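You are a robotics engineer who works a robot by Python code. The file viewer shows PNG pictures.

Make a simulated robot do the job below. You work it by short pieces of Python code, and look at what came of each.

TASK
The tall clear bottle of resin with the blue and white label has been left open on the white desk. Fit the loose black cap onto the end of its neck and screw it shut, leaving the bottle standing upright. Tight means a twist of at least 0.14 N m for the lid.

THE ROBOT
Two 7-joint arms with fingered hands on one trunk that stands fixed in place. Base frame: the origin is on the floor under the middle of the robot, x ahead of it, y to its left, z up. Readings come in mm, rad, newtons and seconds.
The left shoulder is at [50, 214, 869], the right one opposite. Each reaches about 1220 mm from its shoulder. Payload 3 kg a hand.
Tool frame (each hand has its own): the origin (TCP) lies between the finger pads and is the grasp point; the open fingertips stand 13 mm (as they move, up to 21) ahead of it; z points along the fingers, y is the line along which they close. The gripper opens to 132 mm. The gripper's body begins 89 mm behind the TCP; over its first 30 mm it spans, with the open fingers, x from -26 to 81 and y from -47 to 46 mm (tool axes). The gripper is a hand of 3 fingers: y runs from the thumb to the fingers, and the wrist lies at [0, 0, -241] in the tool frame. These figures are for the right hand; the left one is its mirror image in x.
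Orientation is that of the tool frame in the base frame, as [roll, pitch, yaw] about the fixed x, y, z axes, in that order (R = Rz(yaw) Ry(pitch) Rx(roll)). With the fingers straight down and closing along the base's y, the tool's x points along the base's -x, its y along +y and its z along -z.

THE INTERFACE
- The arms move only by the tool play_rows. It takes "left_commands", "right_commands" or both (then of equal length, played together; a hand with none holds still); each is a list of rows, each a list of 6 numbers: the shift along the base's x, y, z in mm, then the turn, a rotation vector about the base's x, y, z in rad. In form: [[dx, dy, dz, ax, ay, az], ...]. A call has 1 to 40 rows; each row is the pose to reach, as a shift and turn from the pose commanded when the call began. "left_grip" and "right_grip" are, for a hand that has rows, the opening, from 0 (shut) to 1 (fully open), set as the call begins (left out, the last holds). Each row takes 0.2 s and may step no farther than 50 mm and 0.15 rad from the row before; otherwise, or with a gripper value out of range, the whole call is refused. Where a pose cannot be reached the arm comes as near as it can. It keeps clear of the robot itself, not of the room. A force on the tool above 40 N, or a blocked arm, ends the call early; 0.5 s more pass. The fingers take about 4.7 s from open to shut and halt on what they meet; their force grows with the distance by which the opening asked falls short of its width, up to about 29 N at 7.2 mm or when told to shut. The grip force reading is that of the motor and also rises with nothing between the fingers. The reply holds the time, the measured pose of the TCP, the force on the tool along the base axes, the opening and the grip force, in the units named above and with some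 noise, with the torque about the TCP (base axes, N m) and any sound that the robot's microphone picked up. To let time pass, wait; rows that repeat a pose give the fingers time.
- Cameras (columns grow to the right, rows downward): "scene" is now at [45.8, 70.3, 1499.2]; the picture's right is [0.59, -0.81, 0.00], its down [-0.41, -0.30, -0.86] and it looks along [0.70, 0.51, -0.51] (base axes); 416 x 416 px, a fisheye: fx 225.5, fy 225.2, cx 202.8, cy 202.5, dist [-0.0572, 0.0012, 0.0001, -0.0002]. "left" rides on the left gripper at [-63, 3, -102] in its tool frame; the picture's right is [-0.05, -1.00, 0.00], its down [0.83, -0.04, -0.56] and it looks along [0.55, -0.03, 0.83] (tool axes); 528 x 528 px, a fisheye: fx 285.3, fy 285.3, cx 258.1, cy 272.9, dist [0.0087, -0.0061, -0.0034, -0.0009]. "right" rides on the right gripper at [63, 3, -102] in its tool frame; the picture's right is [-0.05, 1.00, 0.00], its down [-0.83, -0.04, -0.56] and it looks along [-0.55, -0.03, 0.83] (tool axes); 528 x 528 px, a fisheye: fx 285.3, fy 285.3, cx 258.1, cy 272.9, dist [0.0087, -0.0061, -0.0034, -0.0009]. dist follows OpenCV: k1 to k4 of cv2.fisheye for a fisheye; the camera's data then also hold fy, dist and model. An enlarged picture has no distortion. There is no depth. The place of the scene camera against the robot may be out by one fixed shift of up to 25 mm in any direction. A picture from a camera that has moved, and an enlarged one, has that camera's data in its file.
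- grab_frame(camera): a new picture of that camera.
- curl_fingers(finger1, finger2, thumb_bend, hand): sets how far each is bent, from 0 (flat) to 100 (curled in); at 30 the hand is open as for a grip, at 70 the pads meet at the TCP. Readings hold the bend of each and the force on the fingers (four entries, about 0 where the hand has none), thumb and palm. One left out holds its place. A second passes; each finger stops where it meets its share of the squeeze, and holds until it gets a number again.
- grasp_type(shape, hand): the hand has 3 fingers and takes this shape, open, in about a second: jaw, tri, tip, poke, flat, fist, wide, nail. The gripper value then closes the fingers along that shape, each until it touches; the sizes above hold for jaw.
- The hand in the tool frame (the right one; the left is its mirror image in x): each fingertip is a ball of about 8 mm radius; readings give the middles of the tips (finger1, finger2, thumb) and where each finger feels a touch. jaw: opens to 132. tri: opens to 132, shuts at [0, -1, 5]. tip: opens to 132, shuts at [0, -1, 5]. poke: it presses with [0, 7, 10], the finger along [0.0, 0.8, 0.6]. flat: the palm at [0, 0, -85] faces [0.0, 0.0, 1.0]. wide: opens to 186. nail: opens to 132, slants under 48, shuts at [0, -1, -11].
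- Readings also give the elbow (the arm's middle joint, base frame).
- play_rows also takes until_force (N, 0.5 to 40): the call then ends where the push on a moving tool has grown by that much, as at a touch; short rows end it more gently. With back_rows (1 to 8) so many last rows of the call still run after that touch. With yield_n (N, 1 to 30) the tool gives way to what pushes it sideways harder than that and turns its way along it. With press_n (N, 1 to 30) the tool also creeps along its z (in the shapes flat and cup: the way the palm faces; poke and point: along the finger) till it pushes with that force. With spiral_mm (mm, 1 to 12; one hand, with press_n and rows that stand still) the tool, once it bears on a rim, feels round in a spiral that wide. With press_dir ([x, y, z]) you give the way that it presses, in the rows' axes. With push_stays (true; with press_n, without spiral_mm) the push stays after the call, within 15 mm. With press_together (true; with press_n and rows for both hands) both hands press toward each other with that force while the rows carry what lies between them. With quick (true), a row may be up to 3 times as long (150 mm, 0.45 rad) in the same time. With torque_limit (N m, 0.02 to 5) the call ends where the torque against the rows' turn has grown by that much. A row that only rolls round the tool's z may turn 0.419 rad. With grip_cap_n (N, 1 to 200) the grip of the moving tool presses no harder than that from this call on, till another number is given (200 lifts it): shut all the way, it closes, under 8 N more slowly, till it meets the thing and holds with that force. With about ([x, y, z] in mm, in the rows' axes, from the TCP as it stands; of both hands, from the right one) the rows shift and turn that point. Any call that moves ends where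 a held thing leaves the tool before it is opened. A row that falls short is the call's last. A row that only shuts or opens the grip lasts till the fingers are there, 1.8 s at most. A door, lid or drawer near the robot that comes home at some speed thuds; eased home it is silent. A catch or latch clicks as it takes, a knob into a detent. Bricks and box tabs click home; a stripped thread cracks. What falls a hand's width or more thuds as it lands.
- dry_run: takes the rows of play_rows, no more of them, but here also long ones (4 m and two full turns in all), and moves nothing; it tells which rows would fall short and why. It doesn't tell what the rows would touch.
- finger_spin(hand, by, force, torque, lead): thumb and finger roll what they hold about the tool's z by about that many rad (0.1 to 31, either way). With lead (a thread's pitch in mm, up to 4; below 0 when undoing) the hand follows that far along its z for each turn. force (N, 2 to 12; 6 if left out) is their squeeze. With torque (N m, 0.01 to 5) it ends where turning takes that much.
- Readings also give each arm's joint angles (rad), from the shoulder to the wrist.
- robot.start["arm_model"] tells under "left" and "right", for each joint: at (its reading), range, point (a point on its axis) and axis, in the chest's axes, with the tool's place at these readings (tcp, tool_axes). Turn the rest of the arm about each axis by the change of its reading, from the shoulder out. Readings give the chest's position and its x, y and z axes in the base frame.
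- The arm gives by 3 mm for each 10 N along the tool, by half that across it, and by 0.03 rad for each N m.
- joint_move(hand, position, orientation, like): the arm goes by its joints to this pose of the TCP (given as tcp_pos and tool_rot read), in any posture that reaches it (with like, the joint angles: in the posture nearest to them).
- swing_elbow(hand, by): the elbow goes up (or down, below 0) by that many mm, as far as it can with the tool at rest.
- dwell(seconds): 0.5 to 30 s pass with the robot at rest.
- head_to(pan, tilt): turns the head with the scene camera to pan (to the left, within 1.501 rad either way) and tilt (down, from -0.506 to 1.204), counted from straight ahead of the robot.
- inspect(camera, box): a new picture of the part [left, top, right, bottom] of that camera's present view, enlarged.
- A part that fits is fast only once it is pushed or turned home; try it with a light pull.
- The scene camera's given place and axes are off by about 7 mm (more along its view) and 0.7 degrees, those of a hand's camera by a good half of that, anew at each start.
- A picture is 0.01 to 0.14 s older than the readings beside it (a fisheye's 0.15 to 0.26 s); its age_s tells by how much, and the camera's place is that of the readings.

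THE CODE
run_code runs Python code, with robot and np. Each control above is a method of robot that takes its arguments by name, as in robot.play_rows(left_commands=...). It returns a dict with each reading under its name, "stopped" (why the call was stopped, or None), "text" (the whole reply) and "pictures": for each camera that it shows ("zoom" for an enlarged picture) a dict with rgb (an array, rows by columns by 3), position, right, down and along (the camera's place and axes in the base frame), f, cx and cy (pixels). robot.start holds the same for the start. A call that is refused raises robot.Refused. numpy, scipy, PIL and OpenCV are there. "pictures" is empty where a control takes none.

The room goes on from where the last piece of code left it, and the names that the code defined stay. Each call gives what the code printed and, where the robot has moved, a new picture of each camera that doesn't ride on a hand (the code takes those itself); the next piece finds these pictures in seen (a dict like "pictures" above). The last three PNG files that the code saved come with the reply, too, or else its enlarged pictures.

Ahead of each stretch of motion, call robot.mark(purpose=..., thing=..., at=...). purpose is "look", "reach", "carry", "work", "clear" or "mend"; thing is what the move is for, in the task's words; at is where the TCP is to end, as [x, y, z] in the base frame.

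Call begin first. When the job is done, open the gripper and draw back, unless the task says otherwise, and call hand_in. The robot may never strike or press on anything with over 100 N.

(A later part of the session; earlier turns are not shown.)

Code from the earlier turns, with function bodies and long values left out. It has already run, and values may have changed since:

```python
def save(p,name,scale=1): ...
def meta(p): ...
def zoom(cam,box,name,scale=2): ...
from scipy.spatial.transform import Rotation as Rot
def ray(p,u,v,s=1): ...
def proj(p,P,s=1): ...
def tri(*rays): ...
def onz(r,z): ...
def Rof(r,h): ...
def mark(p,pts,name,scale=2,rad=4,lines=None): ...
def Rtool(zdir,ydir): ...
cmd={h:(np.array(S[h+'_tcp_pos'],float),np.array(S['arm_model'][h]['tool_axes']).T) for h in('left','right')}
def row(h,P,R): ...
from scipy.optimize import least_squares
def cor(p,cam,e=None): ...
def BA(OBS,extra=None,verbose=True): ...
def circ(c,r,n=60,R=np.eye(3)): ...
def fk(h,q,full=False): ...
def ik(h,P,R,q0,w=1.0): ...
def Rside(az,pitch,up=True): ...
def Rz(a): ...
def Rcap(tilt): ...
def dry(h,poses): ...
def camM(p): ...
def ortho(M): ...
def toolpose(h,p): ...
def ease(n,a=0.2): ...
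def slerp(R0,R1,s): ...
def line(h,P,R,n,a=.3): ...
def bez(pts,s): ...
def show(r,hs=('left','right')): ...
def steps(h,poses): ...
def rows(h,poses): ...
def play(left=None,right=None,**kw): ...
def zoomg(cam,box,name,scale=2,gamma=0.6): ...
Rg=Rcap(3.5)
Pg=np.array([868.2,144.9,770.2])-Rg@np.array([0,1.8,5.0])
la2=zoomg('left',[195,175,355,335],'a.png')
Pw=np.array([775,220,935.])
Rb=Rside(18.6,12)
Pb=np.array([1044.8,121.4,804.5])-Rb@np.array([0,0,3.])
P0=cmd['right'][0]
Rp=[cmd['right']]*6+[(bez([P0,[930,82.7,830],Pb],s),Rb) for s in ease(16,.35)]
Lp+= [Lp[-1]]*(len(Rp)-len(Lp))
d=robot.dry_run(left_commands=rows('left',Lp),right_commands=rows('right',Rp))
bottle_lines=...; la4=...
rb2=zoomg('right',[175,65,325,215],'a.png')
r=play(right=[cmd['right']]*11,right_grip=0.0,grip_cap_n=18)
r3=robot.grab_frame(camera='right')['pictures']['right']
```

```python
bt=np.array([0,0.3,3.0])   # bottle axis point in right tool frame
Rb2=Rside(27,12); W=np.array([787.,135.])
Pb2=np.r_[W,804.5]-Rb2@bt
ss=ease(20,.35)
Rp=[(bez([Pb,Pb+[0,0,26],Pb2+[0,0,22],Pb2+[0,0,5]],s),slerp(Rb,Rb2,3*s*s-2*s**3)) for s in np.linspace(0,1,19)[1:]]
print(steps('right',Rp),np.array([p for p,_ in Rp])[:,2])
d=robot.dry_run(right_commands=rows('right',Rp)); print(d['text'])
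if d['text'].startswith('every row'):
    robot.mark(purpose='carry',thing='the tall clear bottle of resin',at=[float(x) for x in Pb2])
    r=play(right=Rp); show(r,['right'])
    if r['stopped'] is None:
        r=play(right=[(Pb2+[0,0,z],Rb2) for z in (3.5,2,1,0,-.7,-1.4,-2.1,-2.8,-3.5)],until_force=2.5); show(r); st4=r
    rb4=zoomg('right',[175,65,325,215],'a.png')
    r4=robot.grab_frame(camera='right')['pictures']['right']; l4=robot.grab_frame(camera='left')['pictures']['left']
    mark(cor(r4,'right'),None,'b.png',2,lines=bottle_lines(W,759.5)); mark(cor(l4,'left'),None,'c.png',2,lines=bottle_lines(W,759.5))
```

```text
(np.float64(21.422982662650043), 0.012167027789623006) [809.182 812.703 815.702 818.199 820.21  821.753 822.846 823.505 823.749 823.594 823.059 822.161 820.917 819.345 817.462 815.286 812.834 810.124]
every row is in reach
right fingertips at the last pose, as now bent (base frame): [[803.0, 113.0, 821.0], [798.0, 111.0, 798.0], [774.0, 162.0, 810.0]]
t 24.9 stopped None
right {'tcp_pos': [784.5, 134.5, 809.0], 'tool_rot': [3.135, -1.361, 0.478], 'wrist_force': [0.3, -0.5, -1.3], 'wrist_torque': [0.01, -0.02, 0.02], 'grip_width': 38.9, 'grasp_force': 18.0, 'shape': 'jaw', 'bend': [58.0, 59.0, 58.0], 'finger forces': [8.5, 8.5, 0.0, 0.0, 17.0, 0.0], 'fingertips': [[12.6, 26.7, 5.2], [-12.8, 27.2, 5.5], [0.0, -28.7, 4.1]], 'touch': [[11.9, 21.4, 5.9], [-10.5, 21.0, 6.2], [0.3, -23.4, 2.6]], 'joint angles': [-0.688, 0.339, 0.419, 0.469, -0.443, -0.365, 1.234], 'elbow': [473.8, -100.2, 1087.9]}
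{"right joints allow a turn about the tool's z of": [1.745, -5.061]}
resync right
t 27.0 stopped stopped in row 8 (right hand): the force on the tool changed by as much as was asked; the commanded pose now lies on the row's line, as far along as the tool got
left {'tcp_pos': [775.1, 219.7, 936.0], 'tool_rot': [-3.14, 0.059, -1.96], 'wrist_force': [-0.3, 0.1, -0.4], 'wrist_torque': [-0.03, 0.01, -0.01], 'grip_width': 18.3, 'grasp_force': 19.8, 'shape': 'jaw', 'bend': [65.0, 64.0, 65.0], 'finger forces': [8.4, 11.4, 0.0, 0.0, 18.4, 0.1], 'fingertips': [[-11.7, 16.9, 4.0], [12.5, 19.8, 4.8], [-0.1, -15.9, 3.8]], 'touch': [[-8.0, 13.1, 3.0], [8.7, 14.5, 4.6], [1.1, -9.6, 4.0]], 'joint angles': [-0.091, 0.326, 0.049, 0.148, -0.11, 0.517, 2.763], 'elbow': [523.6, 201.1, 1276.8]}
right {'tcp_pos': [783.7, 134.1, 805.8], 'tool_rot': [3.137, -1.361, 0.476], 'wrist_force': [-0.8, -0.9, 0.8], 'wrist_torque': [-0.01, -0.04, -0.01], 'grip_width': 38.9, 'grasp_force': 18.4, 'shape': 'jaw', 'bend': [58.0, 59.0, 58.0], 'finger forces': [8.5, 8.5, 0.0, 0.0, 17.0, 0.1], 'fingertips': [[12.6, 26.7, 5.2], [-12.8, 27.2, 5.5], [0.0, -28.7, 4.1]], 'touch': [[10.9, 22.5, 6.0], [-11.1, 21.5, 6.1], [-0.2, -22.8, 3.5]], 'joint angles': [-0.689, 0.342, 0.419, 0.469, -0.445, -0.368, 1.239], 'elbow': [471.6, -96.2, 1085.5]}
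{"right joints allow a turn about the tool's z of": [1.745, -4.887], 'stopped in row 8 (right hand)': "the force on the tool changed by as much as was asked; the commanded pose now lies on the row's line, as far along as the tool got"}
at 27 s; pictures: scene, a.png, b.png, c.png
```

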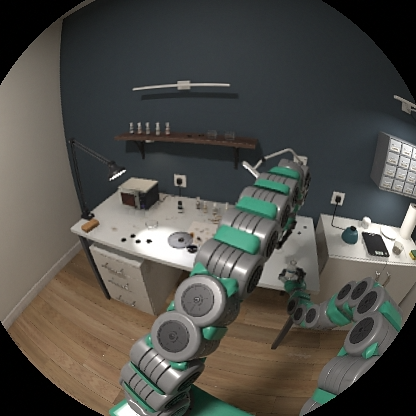

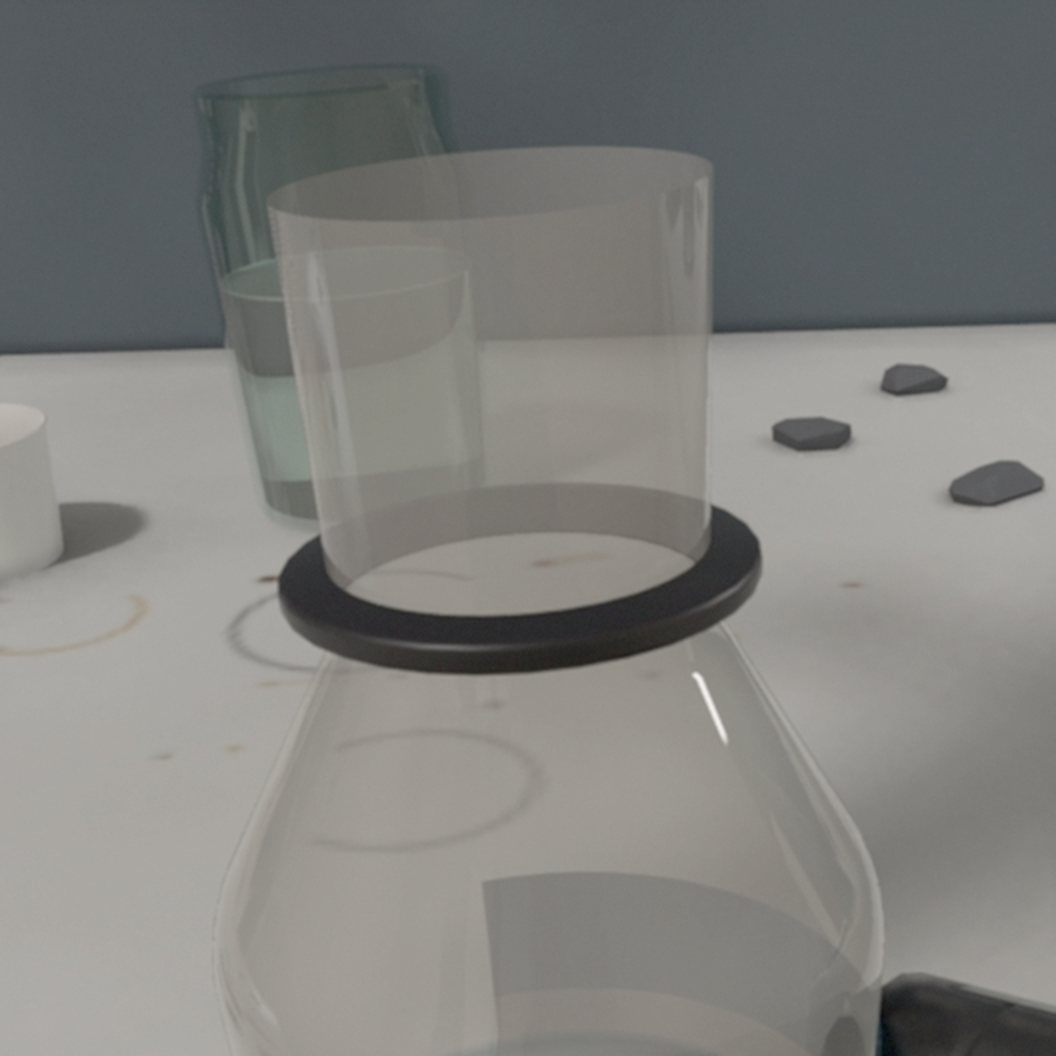

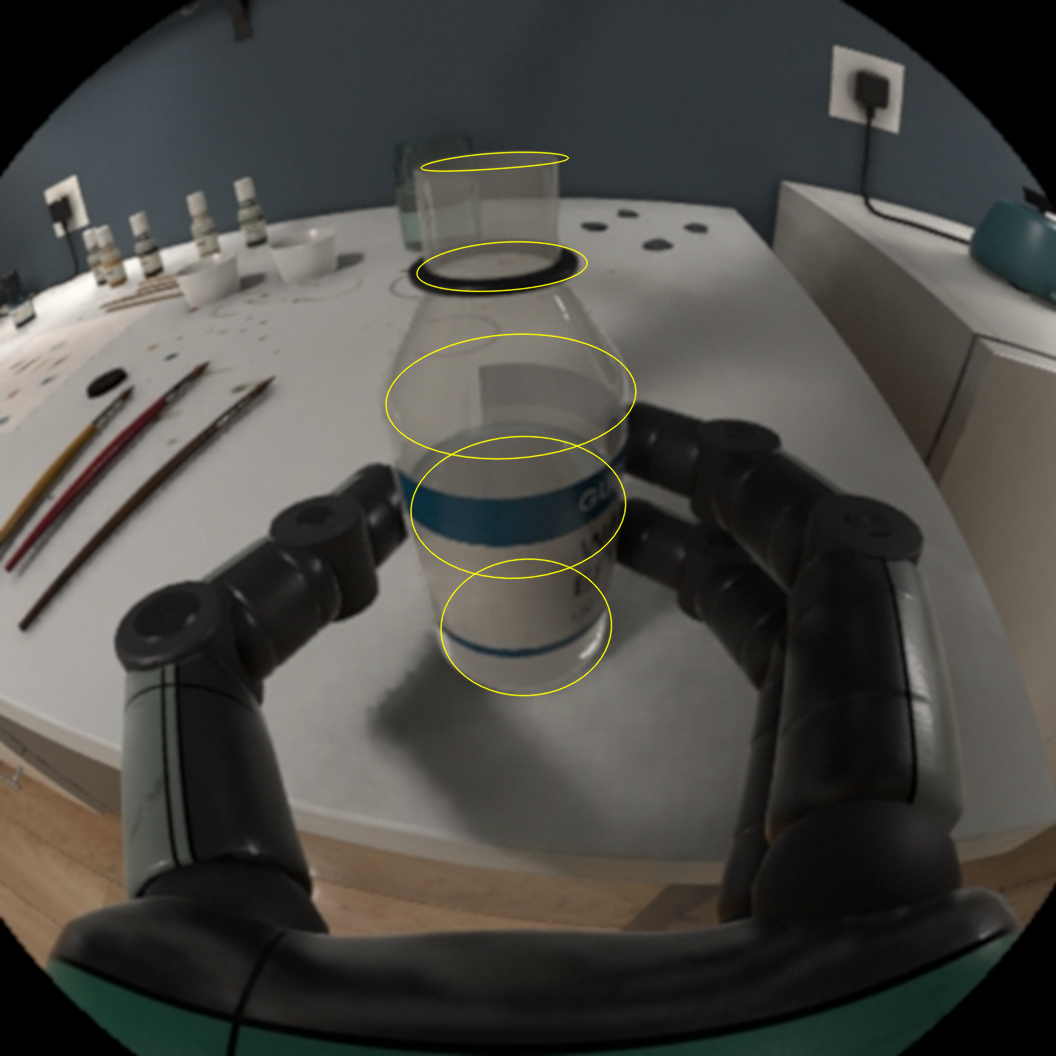

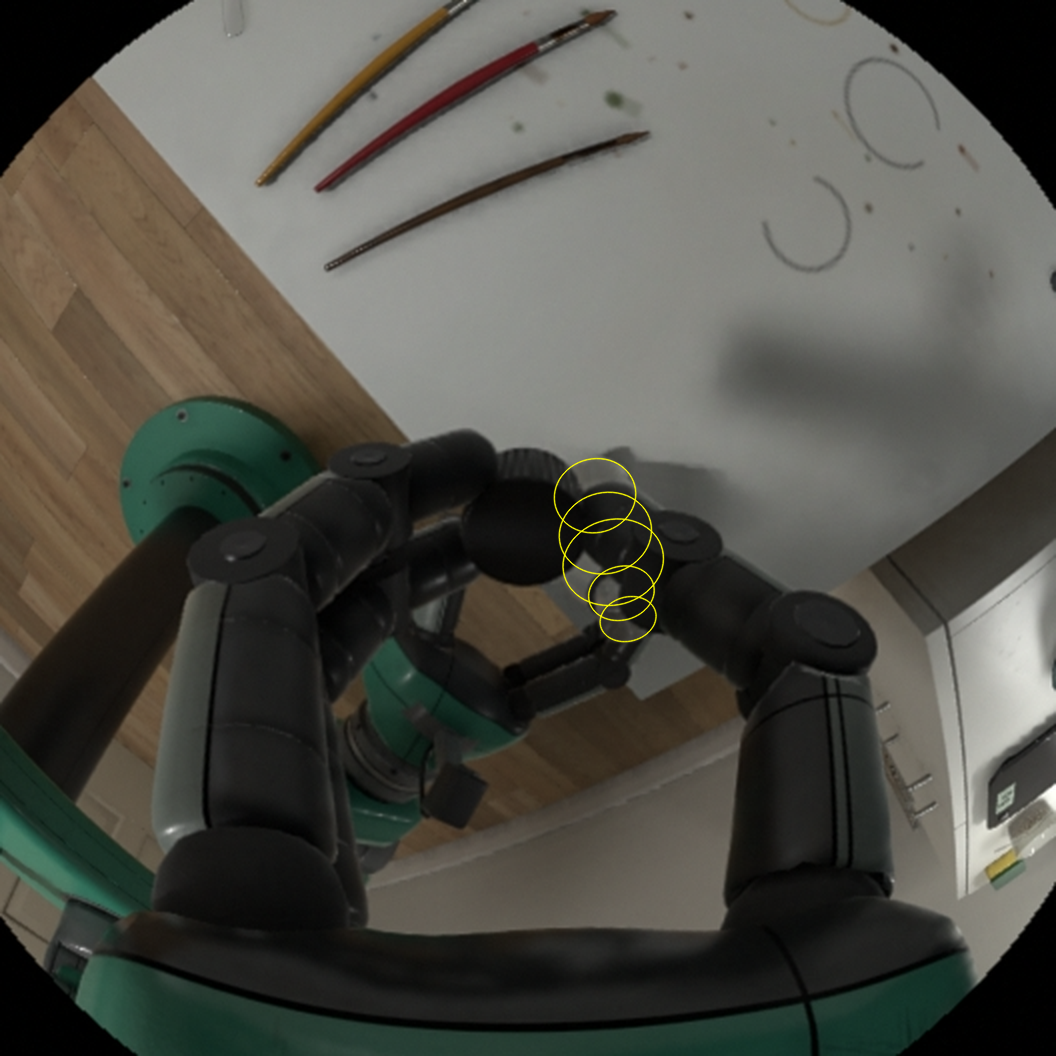

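```python
from scipy import ndimage as ndi
def refine(p,pts,center,s=2,w=3):
    g=ndi.gaussian_filter(np.asarray(p['rgb']).astype(float).mean(2),0.7); out=[]
    for u,v in pts:
        q=np.array([(u+.5)/s-.5,(v+.5)/s-.5]); nn=np.array([u-center[0],v-center[1]],float); nn/=np.linalg.norm(nn)
        t=np.arange(-w,w+.01,.1); tt=np.array([-nn[1],nn[0]])
        pr=np.mean([ndi.map_coordinates(g,[q[1]+t*nn[1]+k*tt[1],q[0]+t*nn[0]+k*tt[0]],order=3) for k in(-1,0,1)],0)
        k=np.argmax(np.abs(np.gradient(pr))); out.append((q+t[k]*nn+.5)*s-.5)
    return np.array(out)
def cdist(p,pts,c,rad,R,s=2):
    uv=proj(p,circ(c,rad,361,R),s); a=uv[:-1]; e=uv[1:]-a; e/=np.linalg.norm(e,axis=1)[:,None]; m=(uv[1:]+a)/2
    pts=np.array(pts,float); i=np.argmin(np.linalg.norm(pts[:,None]-m[None],axis=2),1); d=pts-a[i]
    return e[i,0]*d[:,1]-e[i,1]*d[:,0]
def Rt2(a,b): return Rot.from_rotvec([a,b,0]).as_matrix()
# free cap on the desk (la2): fit radius, height with known top z
topA=refine(la2,[(274,620),(300,690),(350,738),(410,763),(465,769),(530,759),(590,727),(640,668),(660,615)],(466,598))
botA=refine(la2,[(320,405),(370,365),(420,345),(468,339),(520,346),(570,370),(610,405)],(466,500))
q=cor(la2,'left')
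s=least_squares(lambda x:np.r_[cdist(q,topA,[x[0],x[1],774.6],x[2],np.eye(3)),cdist(q,botA,[x[0],x[1],774.6-x[3]],x[2],np.eye(3))],[868,145,13.7,15]); print('free',s.x,np.abs(s.fun).max()); rc,hc=s.x[2:]
topB=refine(la4,[(298,738),(335,758),(370,770),(430,777),(480,772),(520,760),(560,738),(590,708),(608,678)],(427,608))
botB=refine(la4,[(365,361),(400,350),(435,347),(480,353),(520,368),(550,388),(575,412)],(432,510))
q=cor(la4,'left'); Pl4,Rl4=toolpose('left',la4)
def f(x):
    R=Rt2(x[3],x[4]); ct=Rl4.T@(x[:3]-Pl4)
    return np.r_[cdist(q,topB,x[:3],rc,R),cdist(q,[(231,605),(622,600)],x[:3],rc,R),cdist(q,botB,x[:3]-R@[0,0,hc],rc,R),(ct[2]-0.5)/.7]
s=least_squares(f,np.r_[Pl4+Rl4@[1,4.5,0.5],0,0]); print('held',s.x,np.abs(s.fun).max(),'in tool',Rl4.T@(s.x[:3]-Pl4),Rl4.T@Rt2(*s.x[3:])[:,2])
capT=Rl4.T@(s.x[:3]-Pl4); capA=Rl4.T@Rt2(*s.x[3:])[:,2]
mark(q,None,'a.png',2,lines=[circ(s.x[:3],rc,R=Rt2(*s.x[3:])),circ(s.x[:3]-Rt2(*s.x[3:])@[0,0,hc],rc,R=Rt2(*s.x[3:]))])
def neckfit(q,top,ring,x0,rn=None):
    def f(x):
        R=Rt2(x[3],x[4]); return np.r_[cdist(q,top,x[:3],rn,R),cdist(q,ring,x[:3]-R@[0,0,x[5]],rn,R)]
    s=least_squares(f,np.r_[x0,0,0,17]); return s.x,np.abs(s.fun).max()
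print('before',neckfit(cor(rb2,'right'),[(293,216),(733,179),(595,158),(425,236),(400,175),(620,219),(510,161)],[(345,560),(728,540),(510,623),(400,610),(660,600),(590,491)],[1045,120,872],10.9))
nf=neckfit(cor(rb4,'right'),[(267,203),(714,165),(580,146),(400,220),(380,163),(600,202),(490,149)],[(323,555),(711,530),(490,616),(380,604),(640,593),(565,483)],[787,135,872],10.9); print('now',nf)
```

```text
free [866.187 145.41   14.2    15.812] 6.908460993783097
held [770.877 216.303 934.59    0.035  -0.064] 1.9281263994497286 in tool [4.839 4.427 0.993] [-0.002  0.045 -0.999]
before (array([1044.093,  119.28 ,  871.148,    0.006,   -0.003,   16.134]), np.float64(1.7280825989923003))
now (array([785.348, 135.517, 872.196,   0.001,  -0.001,  16.117]), np.float64(2.855112417958239))
at 27 s; pictures: a.png
```

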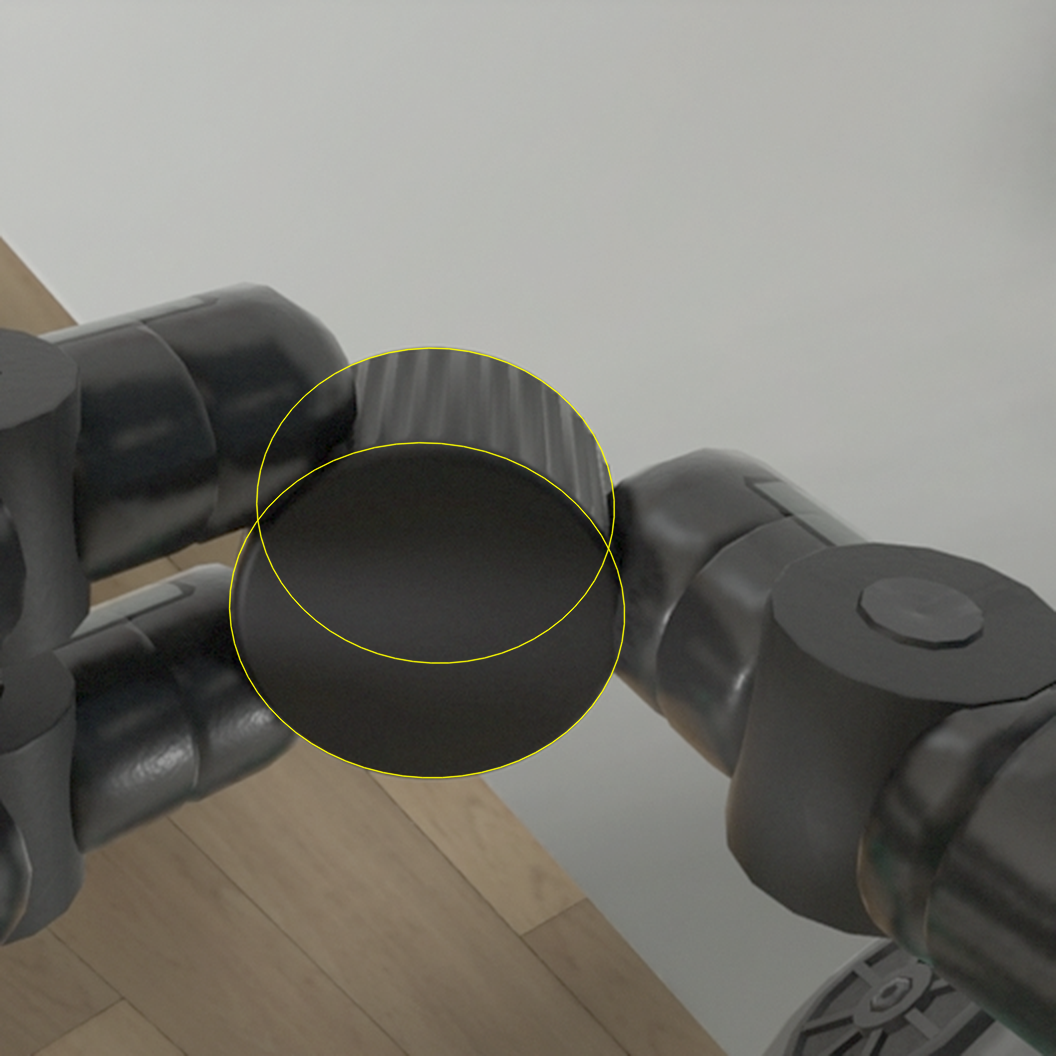

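```python
def capfit(p,top,bot,rc=13.75,hc=15.3):
    q=cor(p,'left'); Pl,Rl=toolpose('left',p)
    def f(x):
        R=Rt2(x[3],x[4]); return np.r_[cdist(q,top,x[:3],rc,R),cdist(q,bot,x[:3]-R@[0,0,hc],rc,R)]
    s=least_squares(f,np.r_[Pl+Rl@[1,4.5,-1],0,0],loss='soft_l1',f_scale=.7)
    print(s.x,'in tool',Rl.T@(s.x[:3]-Pl),Rl.T@Rt2(*s.x[3:])[:,2],'tool',Pl,np.abs(s.fun).round(1))
    return Rl.T@(s.x[:3]-Pl),Rl.T@Rt2(*s.x[3:])[:,2]
for hc_ in(14.3,15,15.7):
    capfit(la2,np.r_[topA[1:-1],[(271,590),(662,590)]],botA,hc=hc_)
    capfit(la4,np.r_[topB,[(231,605),(622,600)]],botB,hc=hc_)
la5=zoomg('left',[215,212,305,302],'a.png',2,0.5)
```

```text
[868.973 145.267 779.179   0.023   0.01 ] in tool [ 1.232  1.692 -2.078] [-0.068 -0.021 -0.997] tool [870.161 143.464 777.169] [1.1 0.1 0.6 1.  0.8 0.  1.9 1.  4.5 5.8 4.  0.1 0.4 1.4 2.4 1.5]
[771.749 219.385 939.408  -0.005  -0.067] in tool [ 1.377  4.781 -3.629] [-0.038  0.064 -0.997] tool [776.778 219.049 935.868] [0.8 0.1 0.1 0.5 0.5 0.2 0.1 0.  0.1 6.  3.  0.4 0.2 0.3 0.6 0.3 0.4 1.4]
[868.212 145.396 778.333   0.004  -0.009] in tool [ 2.046  1.751 -1.276] [-0.046 -0.003 -0.999] tool [870.161 143.464 777.169] [1.3 0.1 0.6 1.  0.7 0.  1.1 0.8 1.2 6.9 3.7 0.2 0.4 1.2 2.8 1. ]
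[771.582 218.648 938.563   0.015  -0.064] in tool [ 2.171  4.658 -2.829] [-0.021  0.053 -0.998] tool [776.778 219.049 935.868] [0.7 0.  0.2 0.6 0.5 0.2 0.  0.1 0.1 3.6 1.9 0.4 0.1 0.2 0.5 0.3 0.2 0.9]
[867.972 145.407 777.796  -0.001   0.01 ] in tool [ 2.316  1.739 -0.753] [-0.065  0.004 -0.998] tool [870.161 143.464 777.169] [0.6 0.  0.3 0.5 0.1 0.2 0.5 0.1 0.1 8.  3.4 0.  0.  0.9 2.7 1.5]
[771.419 217.913 937.695   0.032  -0.061] in tool [ 2.963  4.531 -2.007] [-0.006  0.044 -0.999] tool [776.778 219.049 935.868] [0.5 0.  0.2 0.6 0.5 0.1 0.1 0.2 0.1 1.  0.9 0.4 0.  0.1 0.4 0.2 0.1 0.5]
at 27 s; pictures: a.png
```

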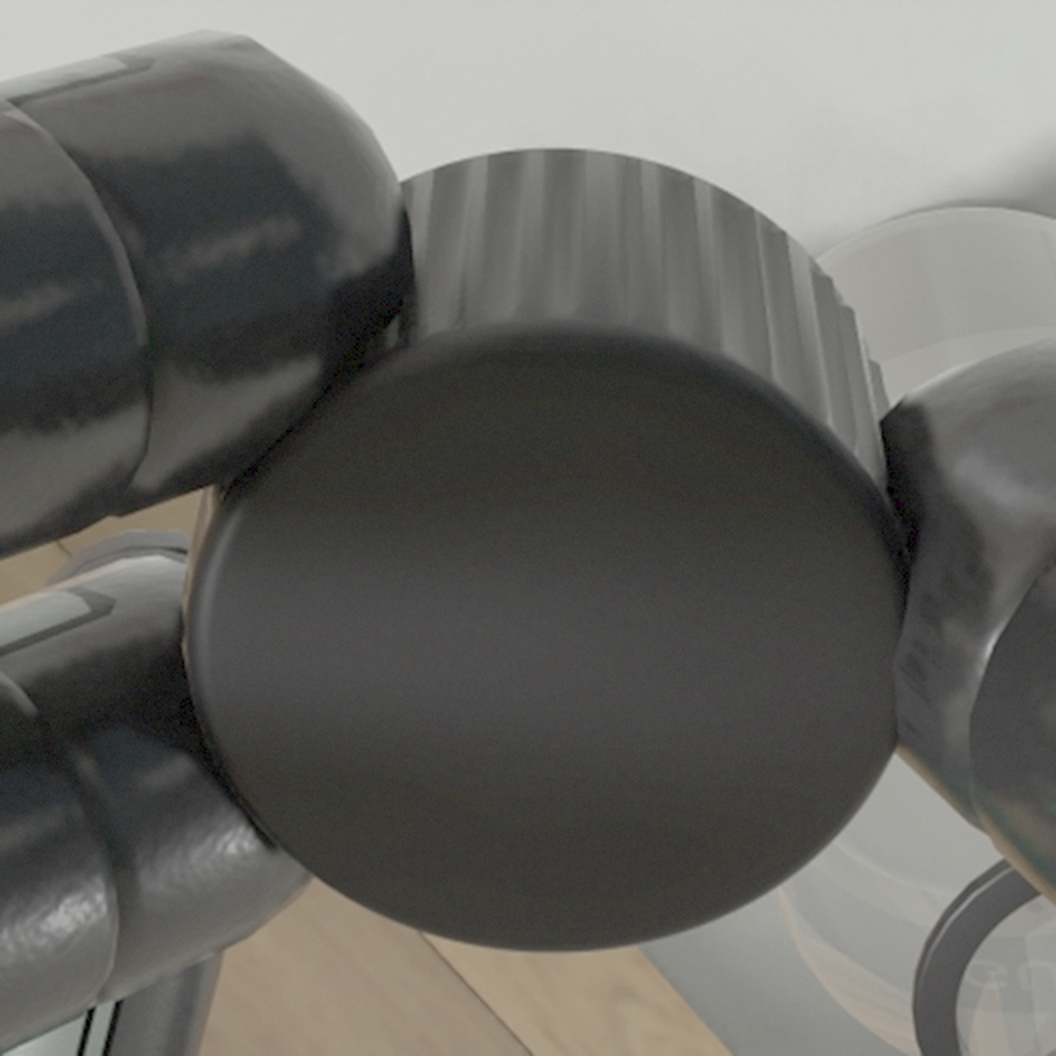

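```python
capA=np.array([-0.007,0.043,-1]); capA/=np.linalg.norm(capA); capB=np.array([2.3,3.8,13.5])
def level(R,a,up=np.array([0,0,1.])):
    w=R@a; ax=np.cross(w,up); return Rot.from_rotvec(ax/np.linalg.norm(ax)*np.arctan2(np.linalg.norm(ax),w@up)).as_matrix()@R
Rh=Rz(-0.02)@level(cmd['left'][1],capA); N=np.array([786.2,135.8,872.])
Ph=N+[0,0,8]-Rh@capB; P0,R0=cmd['left']
Lp=[(bez([P0,Ph+[0,5,30],Ph],s),slerp(R0,Rh,s)) for s in ease(10,.35)]
d=robot.dry_run(left_commands=rows('left',Lp)); print(d['text'],Ph)
if d['text'].startswith('every row'):
    robot.mark(purpose='carry',thing='the loose black cap',at=[float(x) for x in Ph-[0,0,16]])
    r=play(Lp); show(r); st5=r
    rb5=zoomg('right',[165,0,325,160],'a.png',2,.5)
    la6=zoomg('left',[185,130,345,300],'b.png',2,.5)
    print(toolpose('left',la6)[0])
```

```text
every row is in reach
left fingertips at the last pose, as now bent (base frame): [[781.0, 153.0, 890.0], [770.0, 132.0, 889.0], [807.0, 129.0, 889.0]] [791.093 136.08  893.34 ]
t 29.3 stopped None
left {'tcp_pos': [792.2, 135.5, 892.3], 'tool_rot': [3.102, 0.008, -1.978], 'wrist_force': [1.1, 0.5, -0.1], 'wrist_torque': [0.0, 0.0, -0.01], 'grip_width': 18.3, 'grasp_force': 20.3, 'shape': 'jaw', 'bend': [65.0, 64.0, 65.0], 'finger forces': [8.2, 11.4, 0.1, 0.0, 18.5, 0.1], 'fingertips': [[-11.7, 16.9, 4.0], [12.5, 19.8, 4.8], [-0.1, -15.9, 3.8]], 'touch': [[-7.8, 13.4, 3.8], [9.2, 14.4, 5.1], [1.4, -10.8, 4.2]], 'joint angles': [-0.162, 0.384, 0.031, 0.087, -0.045, 0.559, 2.836], 'elbow': [555.5, 151.7, 1226.9]}
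right {'tcp_pos': [783.7, 134.1, 805.8], 'tool_rot': [3.137, -1.361, 0.476], 'wrist_force': [0.3, -0.7, 0.7], 'wrist_torque': [0.01, -0.05, 0.0], 'grip_width': 39.0, 'grasp_force': 17.9, 'shape': 'jaw', 'bend': [58.0, 59.0, 58.0], 'finger forces': [8.7, 8.4, 0.1, 0.0, 17.0, 0.0], 'fingertips': [[12.6, 26.7, 5.2], [-12.8, 27.2, 5.5], [0.0, -28.7, 4.1]], 'touch': [[12.7, 21.9, 6.0], [-12.0, 20.3, 6.2], [0.5, -22.8, 2.7]], 'joint angles': [-0.689, 0.342, 0.419, 0.469, -0.445, -0.368, 1.239], 'elbow': [474.6, -98.8, 1085.7]}
{"left joints allow a turn about the tool's z of": [5.934, -0.175]}
[790.915 135.806 892.521]
at 29 s; pictures: scene, a.png, b.png
```

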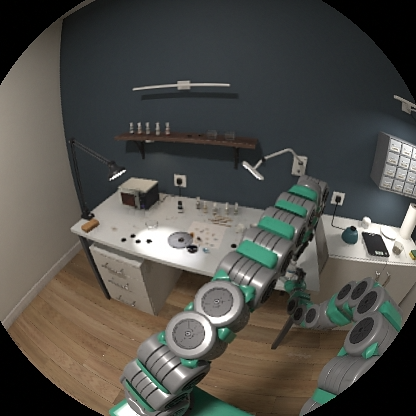

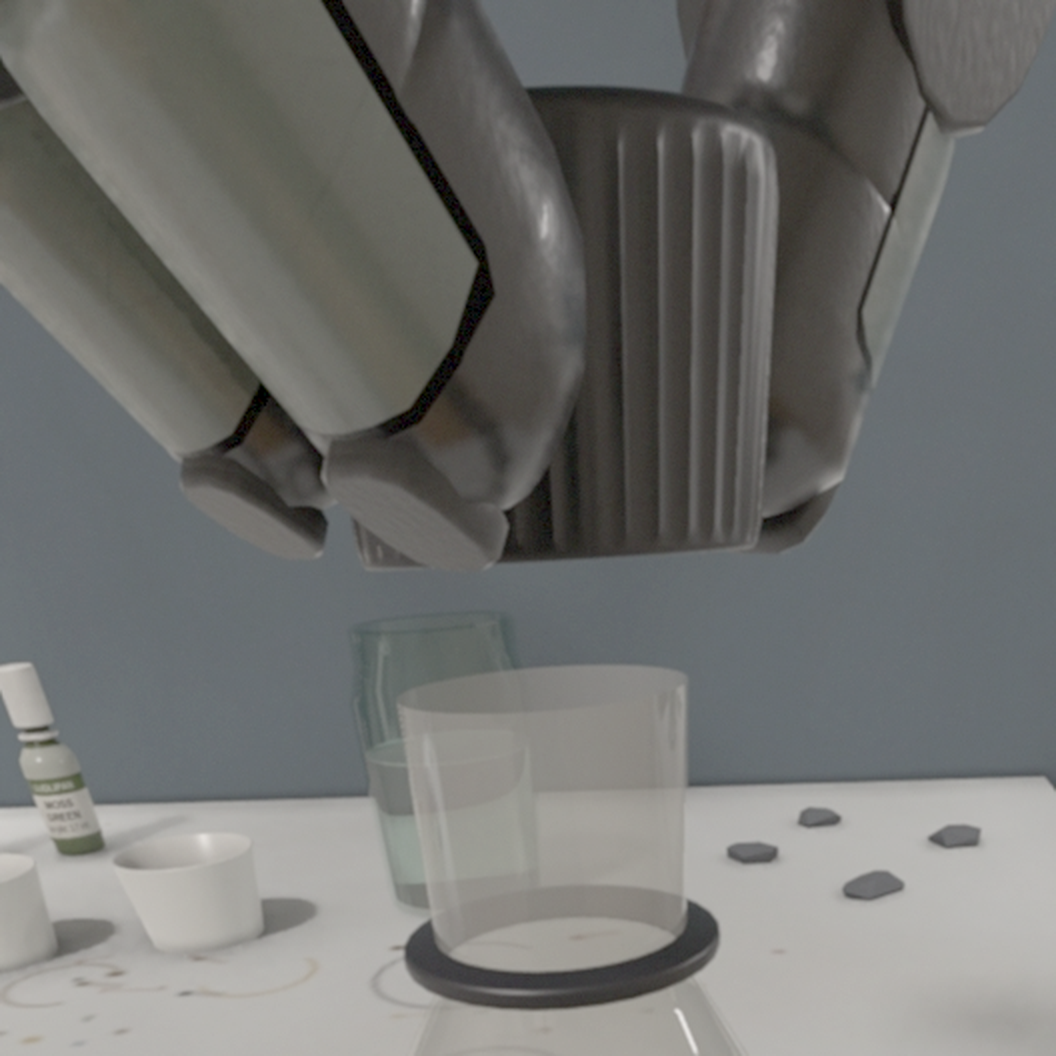

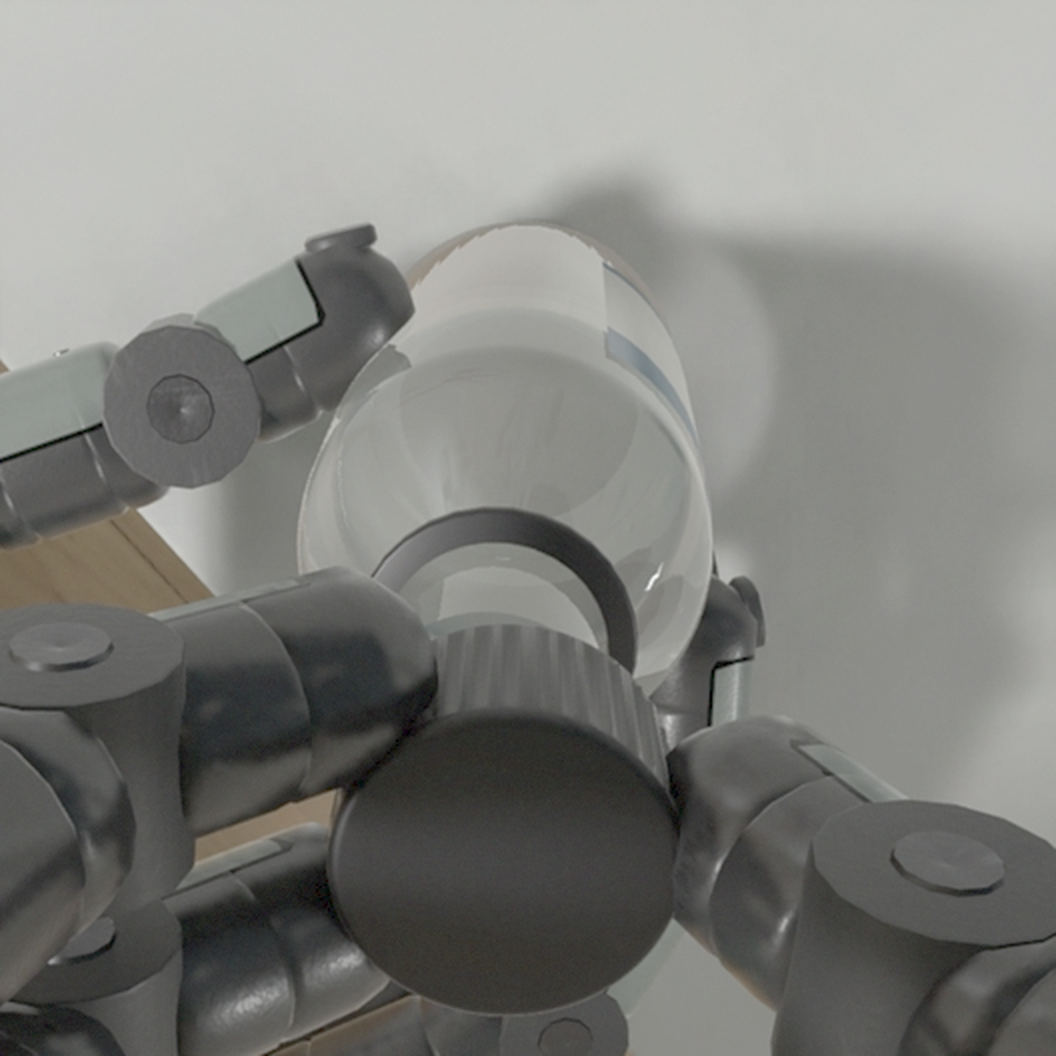

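```python
def sil(p,pts,c,a,rad,s=2):
    out=[]
    for u,v in pts:
        o,d=ray(p,u,v,s); nn=np.cross(d,a); nn/=np.linalg.norm(nn); out.append((abs((c-o)@nn)-rad)*13)
    return np.array(out)
ctop6=refine(la6,[(385,978),(440,1005),(500,1013),(620,975),(655,938)],(505,865)); cbot6=refine(la6,[(445,637),(470,628),(510,625),(560,633),(600,652),(640,688)],(510,775))
ro6=refine(la6,[(380,568),(430,522),(500,507),(570,527),(620,580),(637,645)],(495,640)); ri6=refine(la6,[(450,552),(500,542),(560,562),(595,605),(608,640)],(495,645))
def shifted(p,d): q=dict(p); q['position']=p['position']+d; return q
def f(x,ret=False):
    cb=x[:3]; Rc=Rt2(*x[3:5]); rc,hc=x[5:7]; nt=x[7:10]; Rn=Rt2(*x[10:12]); rn,rr,dn=x[12:15]
    ql=shifted(cor(la6,'left'),x[15:18]); qr=shifted(cor(rb5,'right'),x[18:21])
    ct=cb+Rc@[0,0,hc]; rg=nt-Rn@[0,0,dn]
    if ret: return ql,qr,[circ(cb,rc,R=Rc),circ(ct,rc,R=Rc),circ(nt,rn,R=Rn),circ(rg,rn,R=Rn),circ(rg,rr,R=Rn)]
    return np.r_[cdist(ql,np.r_[ctop6,[(330,865),(679,860)]],ct,rc,Rc),cdist(ql,cbot6,cb,rc,Rc),
      cdist(ql,ro6,rg-[0,0,1],rr,Rn),cdist(ql,ri6,rg,rn,Rn),
      cdist(qr,[(375,569),(510,561),(600,556),(700,551),(745,548)],cb,rc,Rc)/3,cdist(qr,[(540,89),(580,87),(640,90),(700,101)],ct,rc,Rc)/4,
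      sil(qr,[(778,175),(770,350),(762,520),(352,520),(360,555)],cb,Rc[:,2],rc+.1)/2,
      cdist(qr,[(398,703),(688,678),(600,665),(485,713)],nt,rn,Rn),cdist(qr,[(435,935),(687,918),(545,973)],rg,rn,Rn),
      sil(qr,[(405,952),(719,933)],rg,Rn[:,2],rr),x[15:21]/1.2,x[10:12]/.004]
s=least_squares(f,np.r_[786,136,880,0,0,13.75,15.7,N,0,0,11,13.7,16.2,np.zeros(6)],loss='soft_l1'); x=s.x
print('cap',x[:7],'\nneck',x[7:15],'\ncams',x[15:],'\noffset',x[:3]-x[7:10],np.abs(s.fun).round(1)); fit5=x.copy()
ql,qr,L=f(x,True); mark(ql,None,'a.png',2,lines=L); mark(qr,None,'b.png',2,lines=L)
```

```text
cap [786.444 134.533 879.247   0.006   0.021  13.457  16.26 ] 
neck [784.993 136.029 872.205  -0.     -0.001  10.766  13.584  16.266] 
cams [ 0.345 -0.534 -0.021 -0.345  0.534  0.021] 
offset [ 1.45  -1.495  7.042] [0.6 0.  0.4 0.3 0.5 0.9 2.1 7.7 0.5 0.2 0.4 0.5 0.7 0.5 2.5 1.2 0.8 0.1 0.4 0.1 0.9 0.6 0.4 0.  1.  0.5 0.6 0.  0.4 0.1 0.3 0.  0.8 0.6 0.  0.6 1.7 0.6 0.1
 0.1 0.  0.1 0.9 1.6 0.4 1.8 0.3 0.3 0.4 0.  0.3 0.4 0.  0.1 0.2]
at 29 s; pictures: a.png, b.png
```

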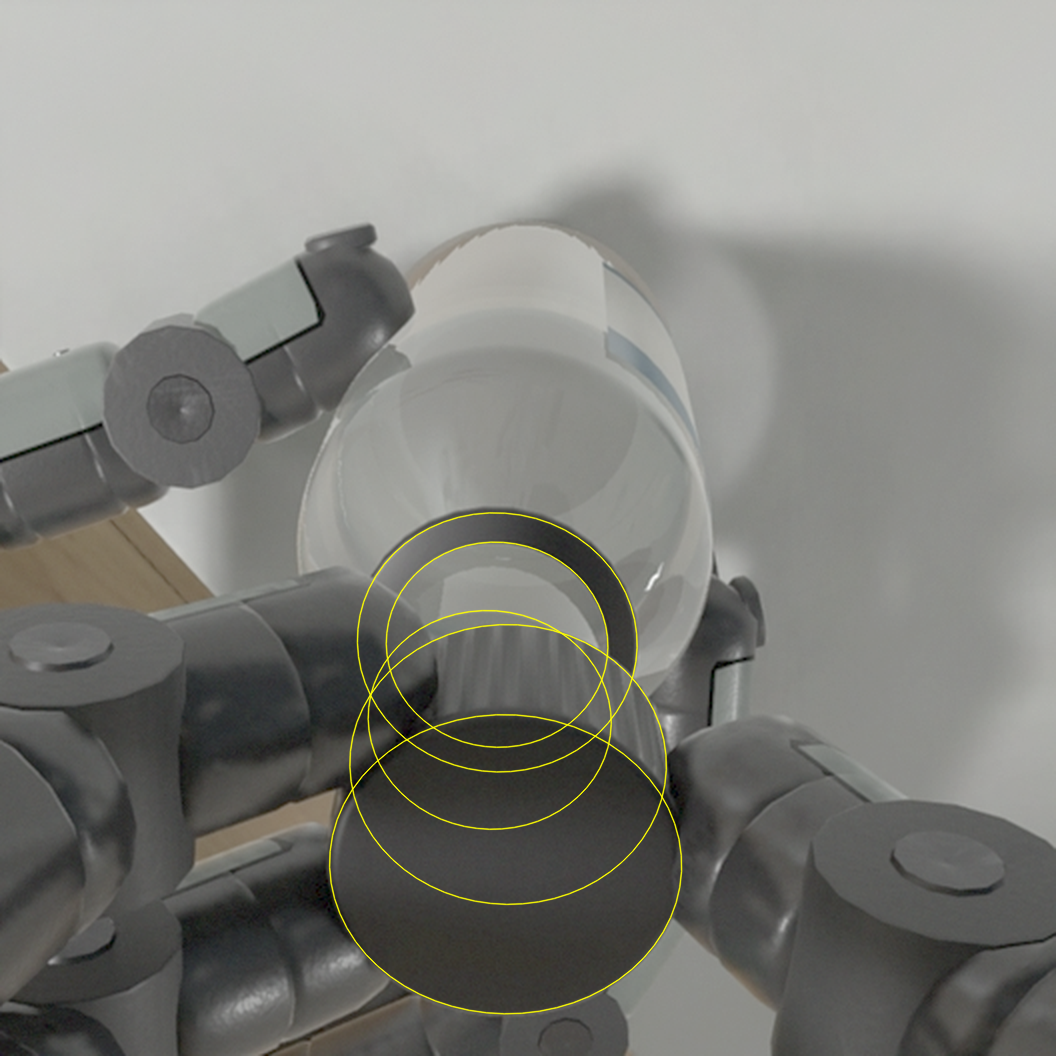

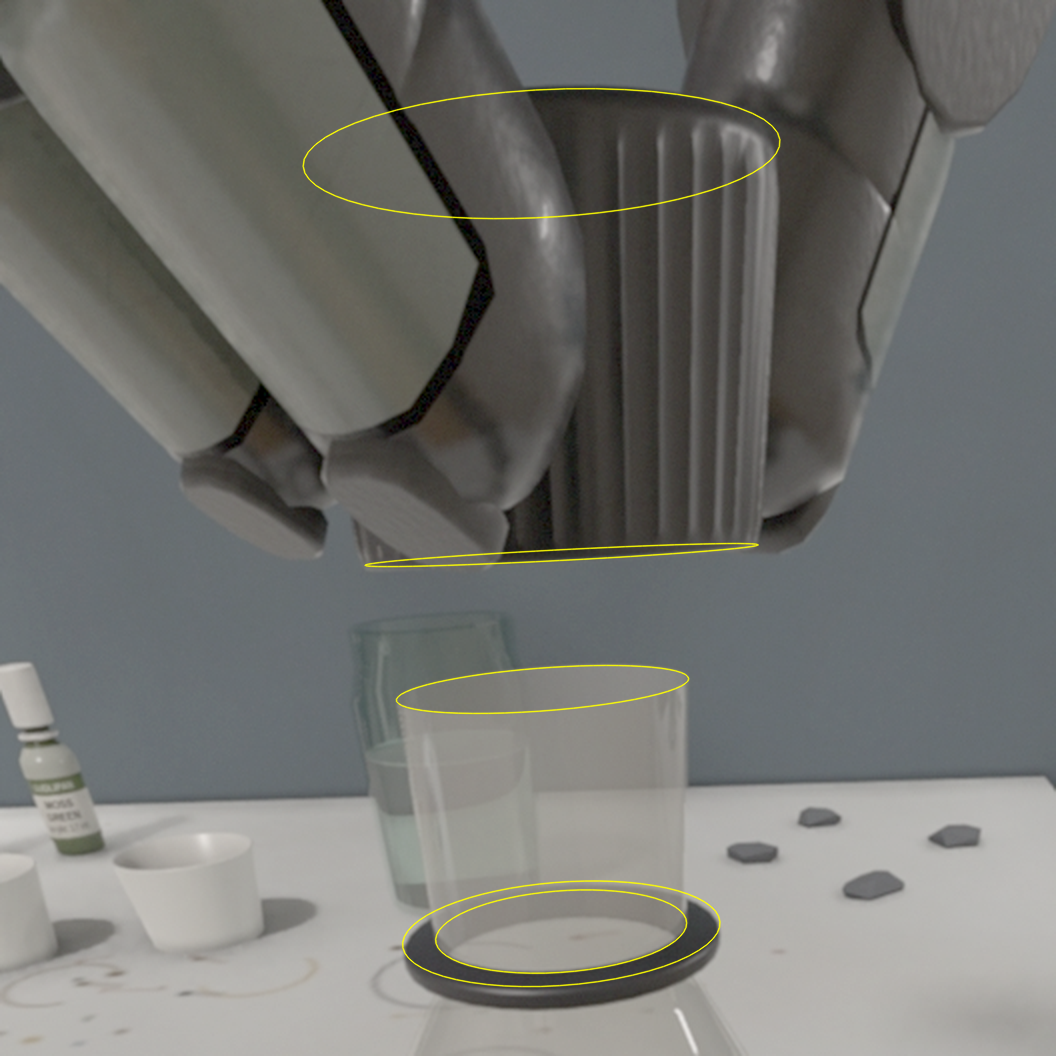

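```python
P0,R0=cmd['left']; cb0=P0+R0@capB
Rh2=Rt2(-0.006,-0.019)@R0; cb1=cb0+np.array([-1.45,1.5,0])
Lp=[]
for k,(s_,dz) in enumerate([(.5,-1),(1,-2),(1,-3.5),(1,-5)]+[(1,-z) for z in np.arange(6,24.1,1.0)]):
    R=slerp(R0,Rh2,s_); Lp.append((cb0+(cb1-cb0)*s_+[0,0,dz]-R@capB,R))
robot.mark(purpose='carry',thing='the loose black cap',at=[float(v) for v in Lp[-7][0]])
r=play(Lp,until_force=3); show(r); st6=r; LpDown=Lp
rb6=zoomg('right',[165,20,325,180],'a.png',2,.5)
la7=zoomg('left',[185,130,345,300],'b.png',2,.5)
```

```text
resync left
t 33.5 stopped stopped in row 19 (left hand): the force on the tool changed by as much as was asked; the commanded pose now lies on the row's line, as far along as the tool got
left {'tcp_pos': [791.1, 136.9, 876.2], 'tool_rot': [3.119, 0.008, -1.984], 'wrist_force': [0.1, 0.2, 1.2], 'wrist_torque': [-0.02, -0.02, 0.01], 'grip_width': 18.3, 'grasp_force': 20.2, 'shape': 'jaw', 'bend': [65.0, 64.0, 65.0], 'finger forces': [8.8, 11.4, 0.1, 0.0, 18.8, 0.1], 'fingertips': [[-11.7, 16.9, 4.0], [12.5, 19.8, 4.8], [-0.1, -15.9, 3.8]], 'touch': [[-7.9, 13.3, 3.3], [9.3, 14.5, 4.8], [1.4, -11.3, 4.0]], 'joint angles': [-0.162, 0.375, 0.035, 0.113, -0.045, 0.525, 2.829], 'elbow': [551.3, 154.2, 1225.7]}
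right {'tcp_pos': [783.6, 134.0, 805.8], 'tool_rot': [3.138, -1.361, 0.474], 'wrist_force': [-0.4, 0.5, 0.3], 'wrist_torque': [0.06, 0.01, 0.03], 'grip_width': 39.0, 'grasp_force': 18.0, 'shape': 'jaw', 'bend': [58.0, 59.0, 58.0], 'finger forces': [8.5, 8.4, 0.1, 0.1, 17.1, 0.0], 'fingertips': [[12.6, 26.7, 5.2], [-12.8, 27.2, 5.5], [0.0, -28.7, 4.1]], 'touch': [[11.6, 21.3, 6.3], [-10.6, 21.1, 6.1], [-0.5, -22.3, 3.1]], 'joint angles': [-0.689, 0.342, 0.419, 0.469, -0.445, -0.368, 1.239], 'elbow': [474.6, -98.8, 1085.7]}
{"left joints allow a turn about the tool's z of": [5.934, -0.175], 'stopped in row 19 (left hand)': "the force on the tool changed by as much as was asked; the commanded pose now lies on the row's line, as far along as the tool got"}
at 34 s; pictures: scene, a.png, b.png
```

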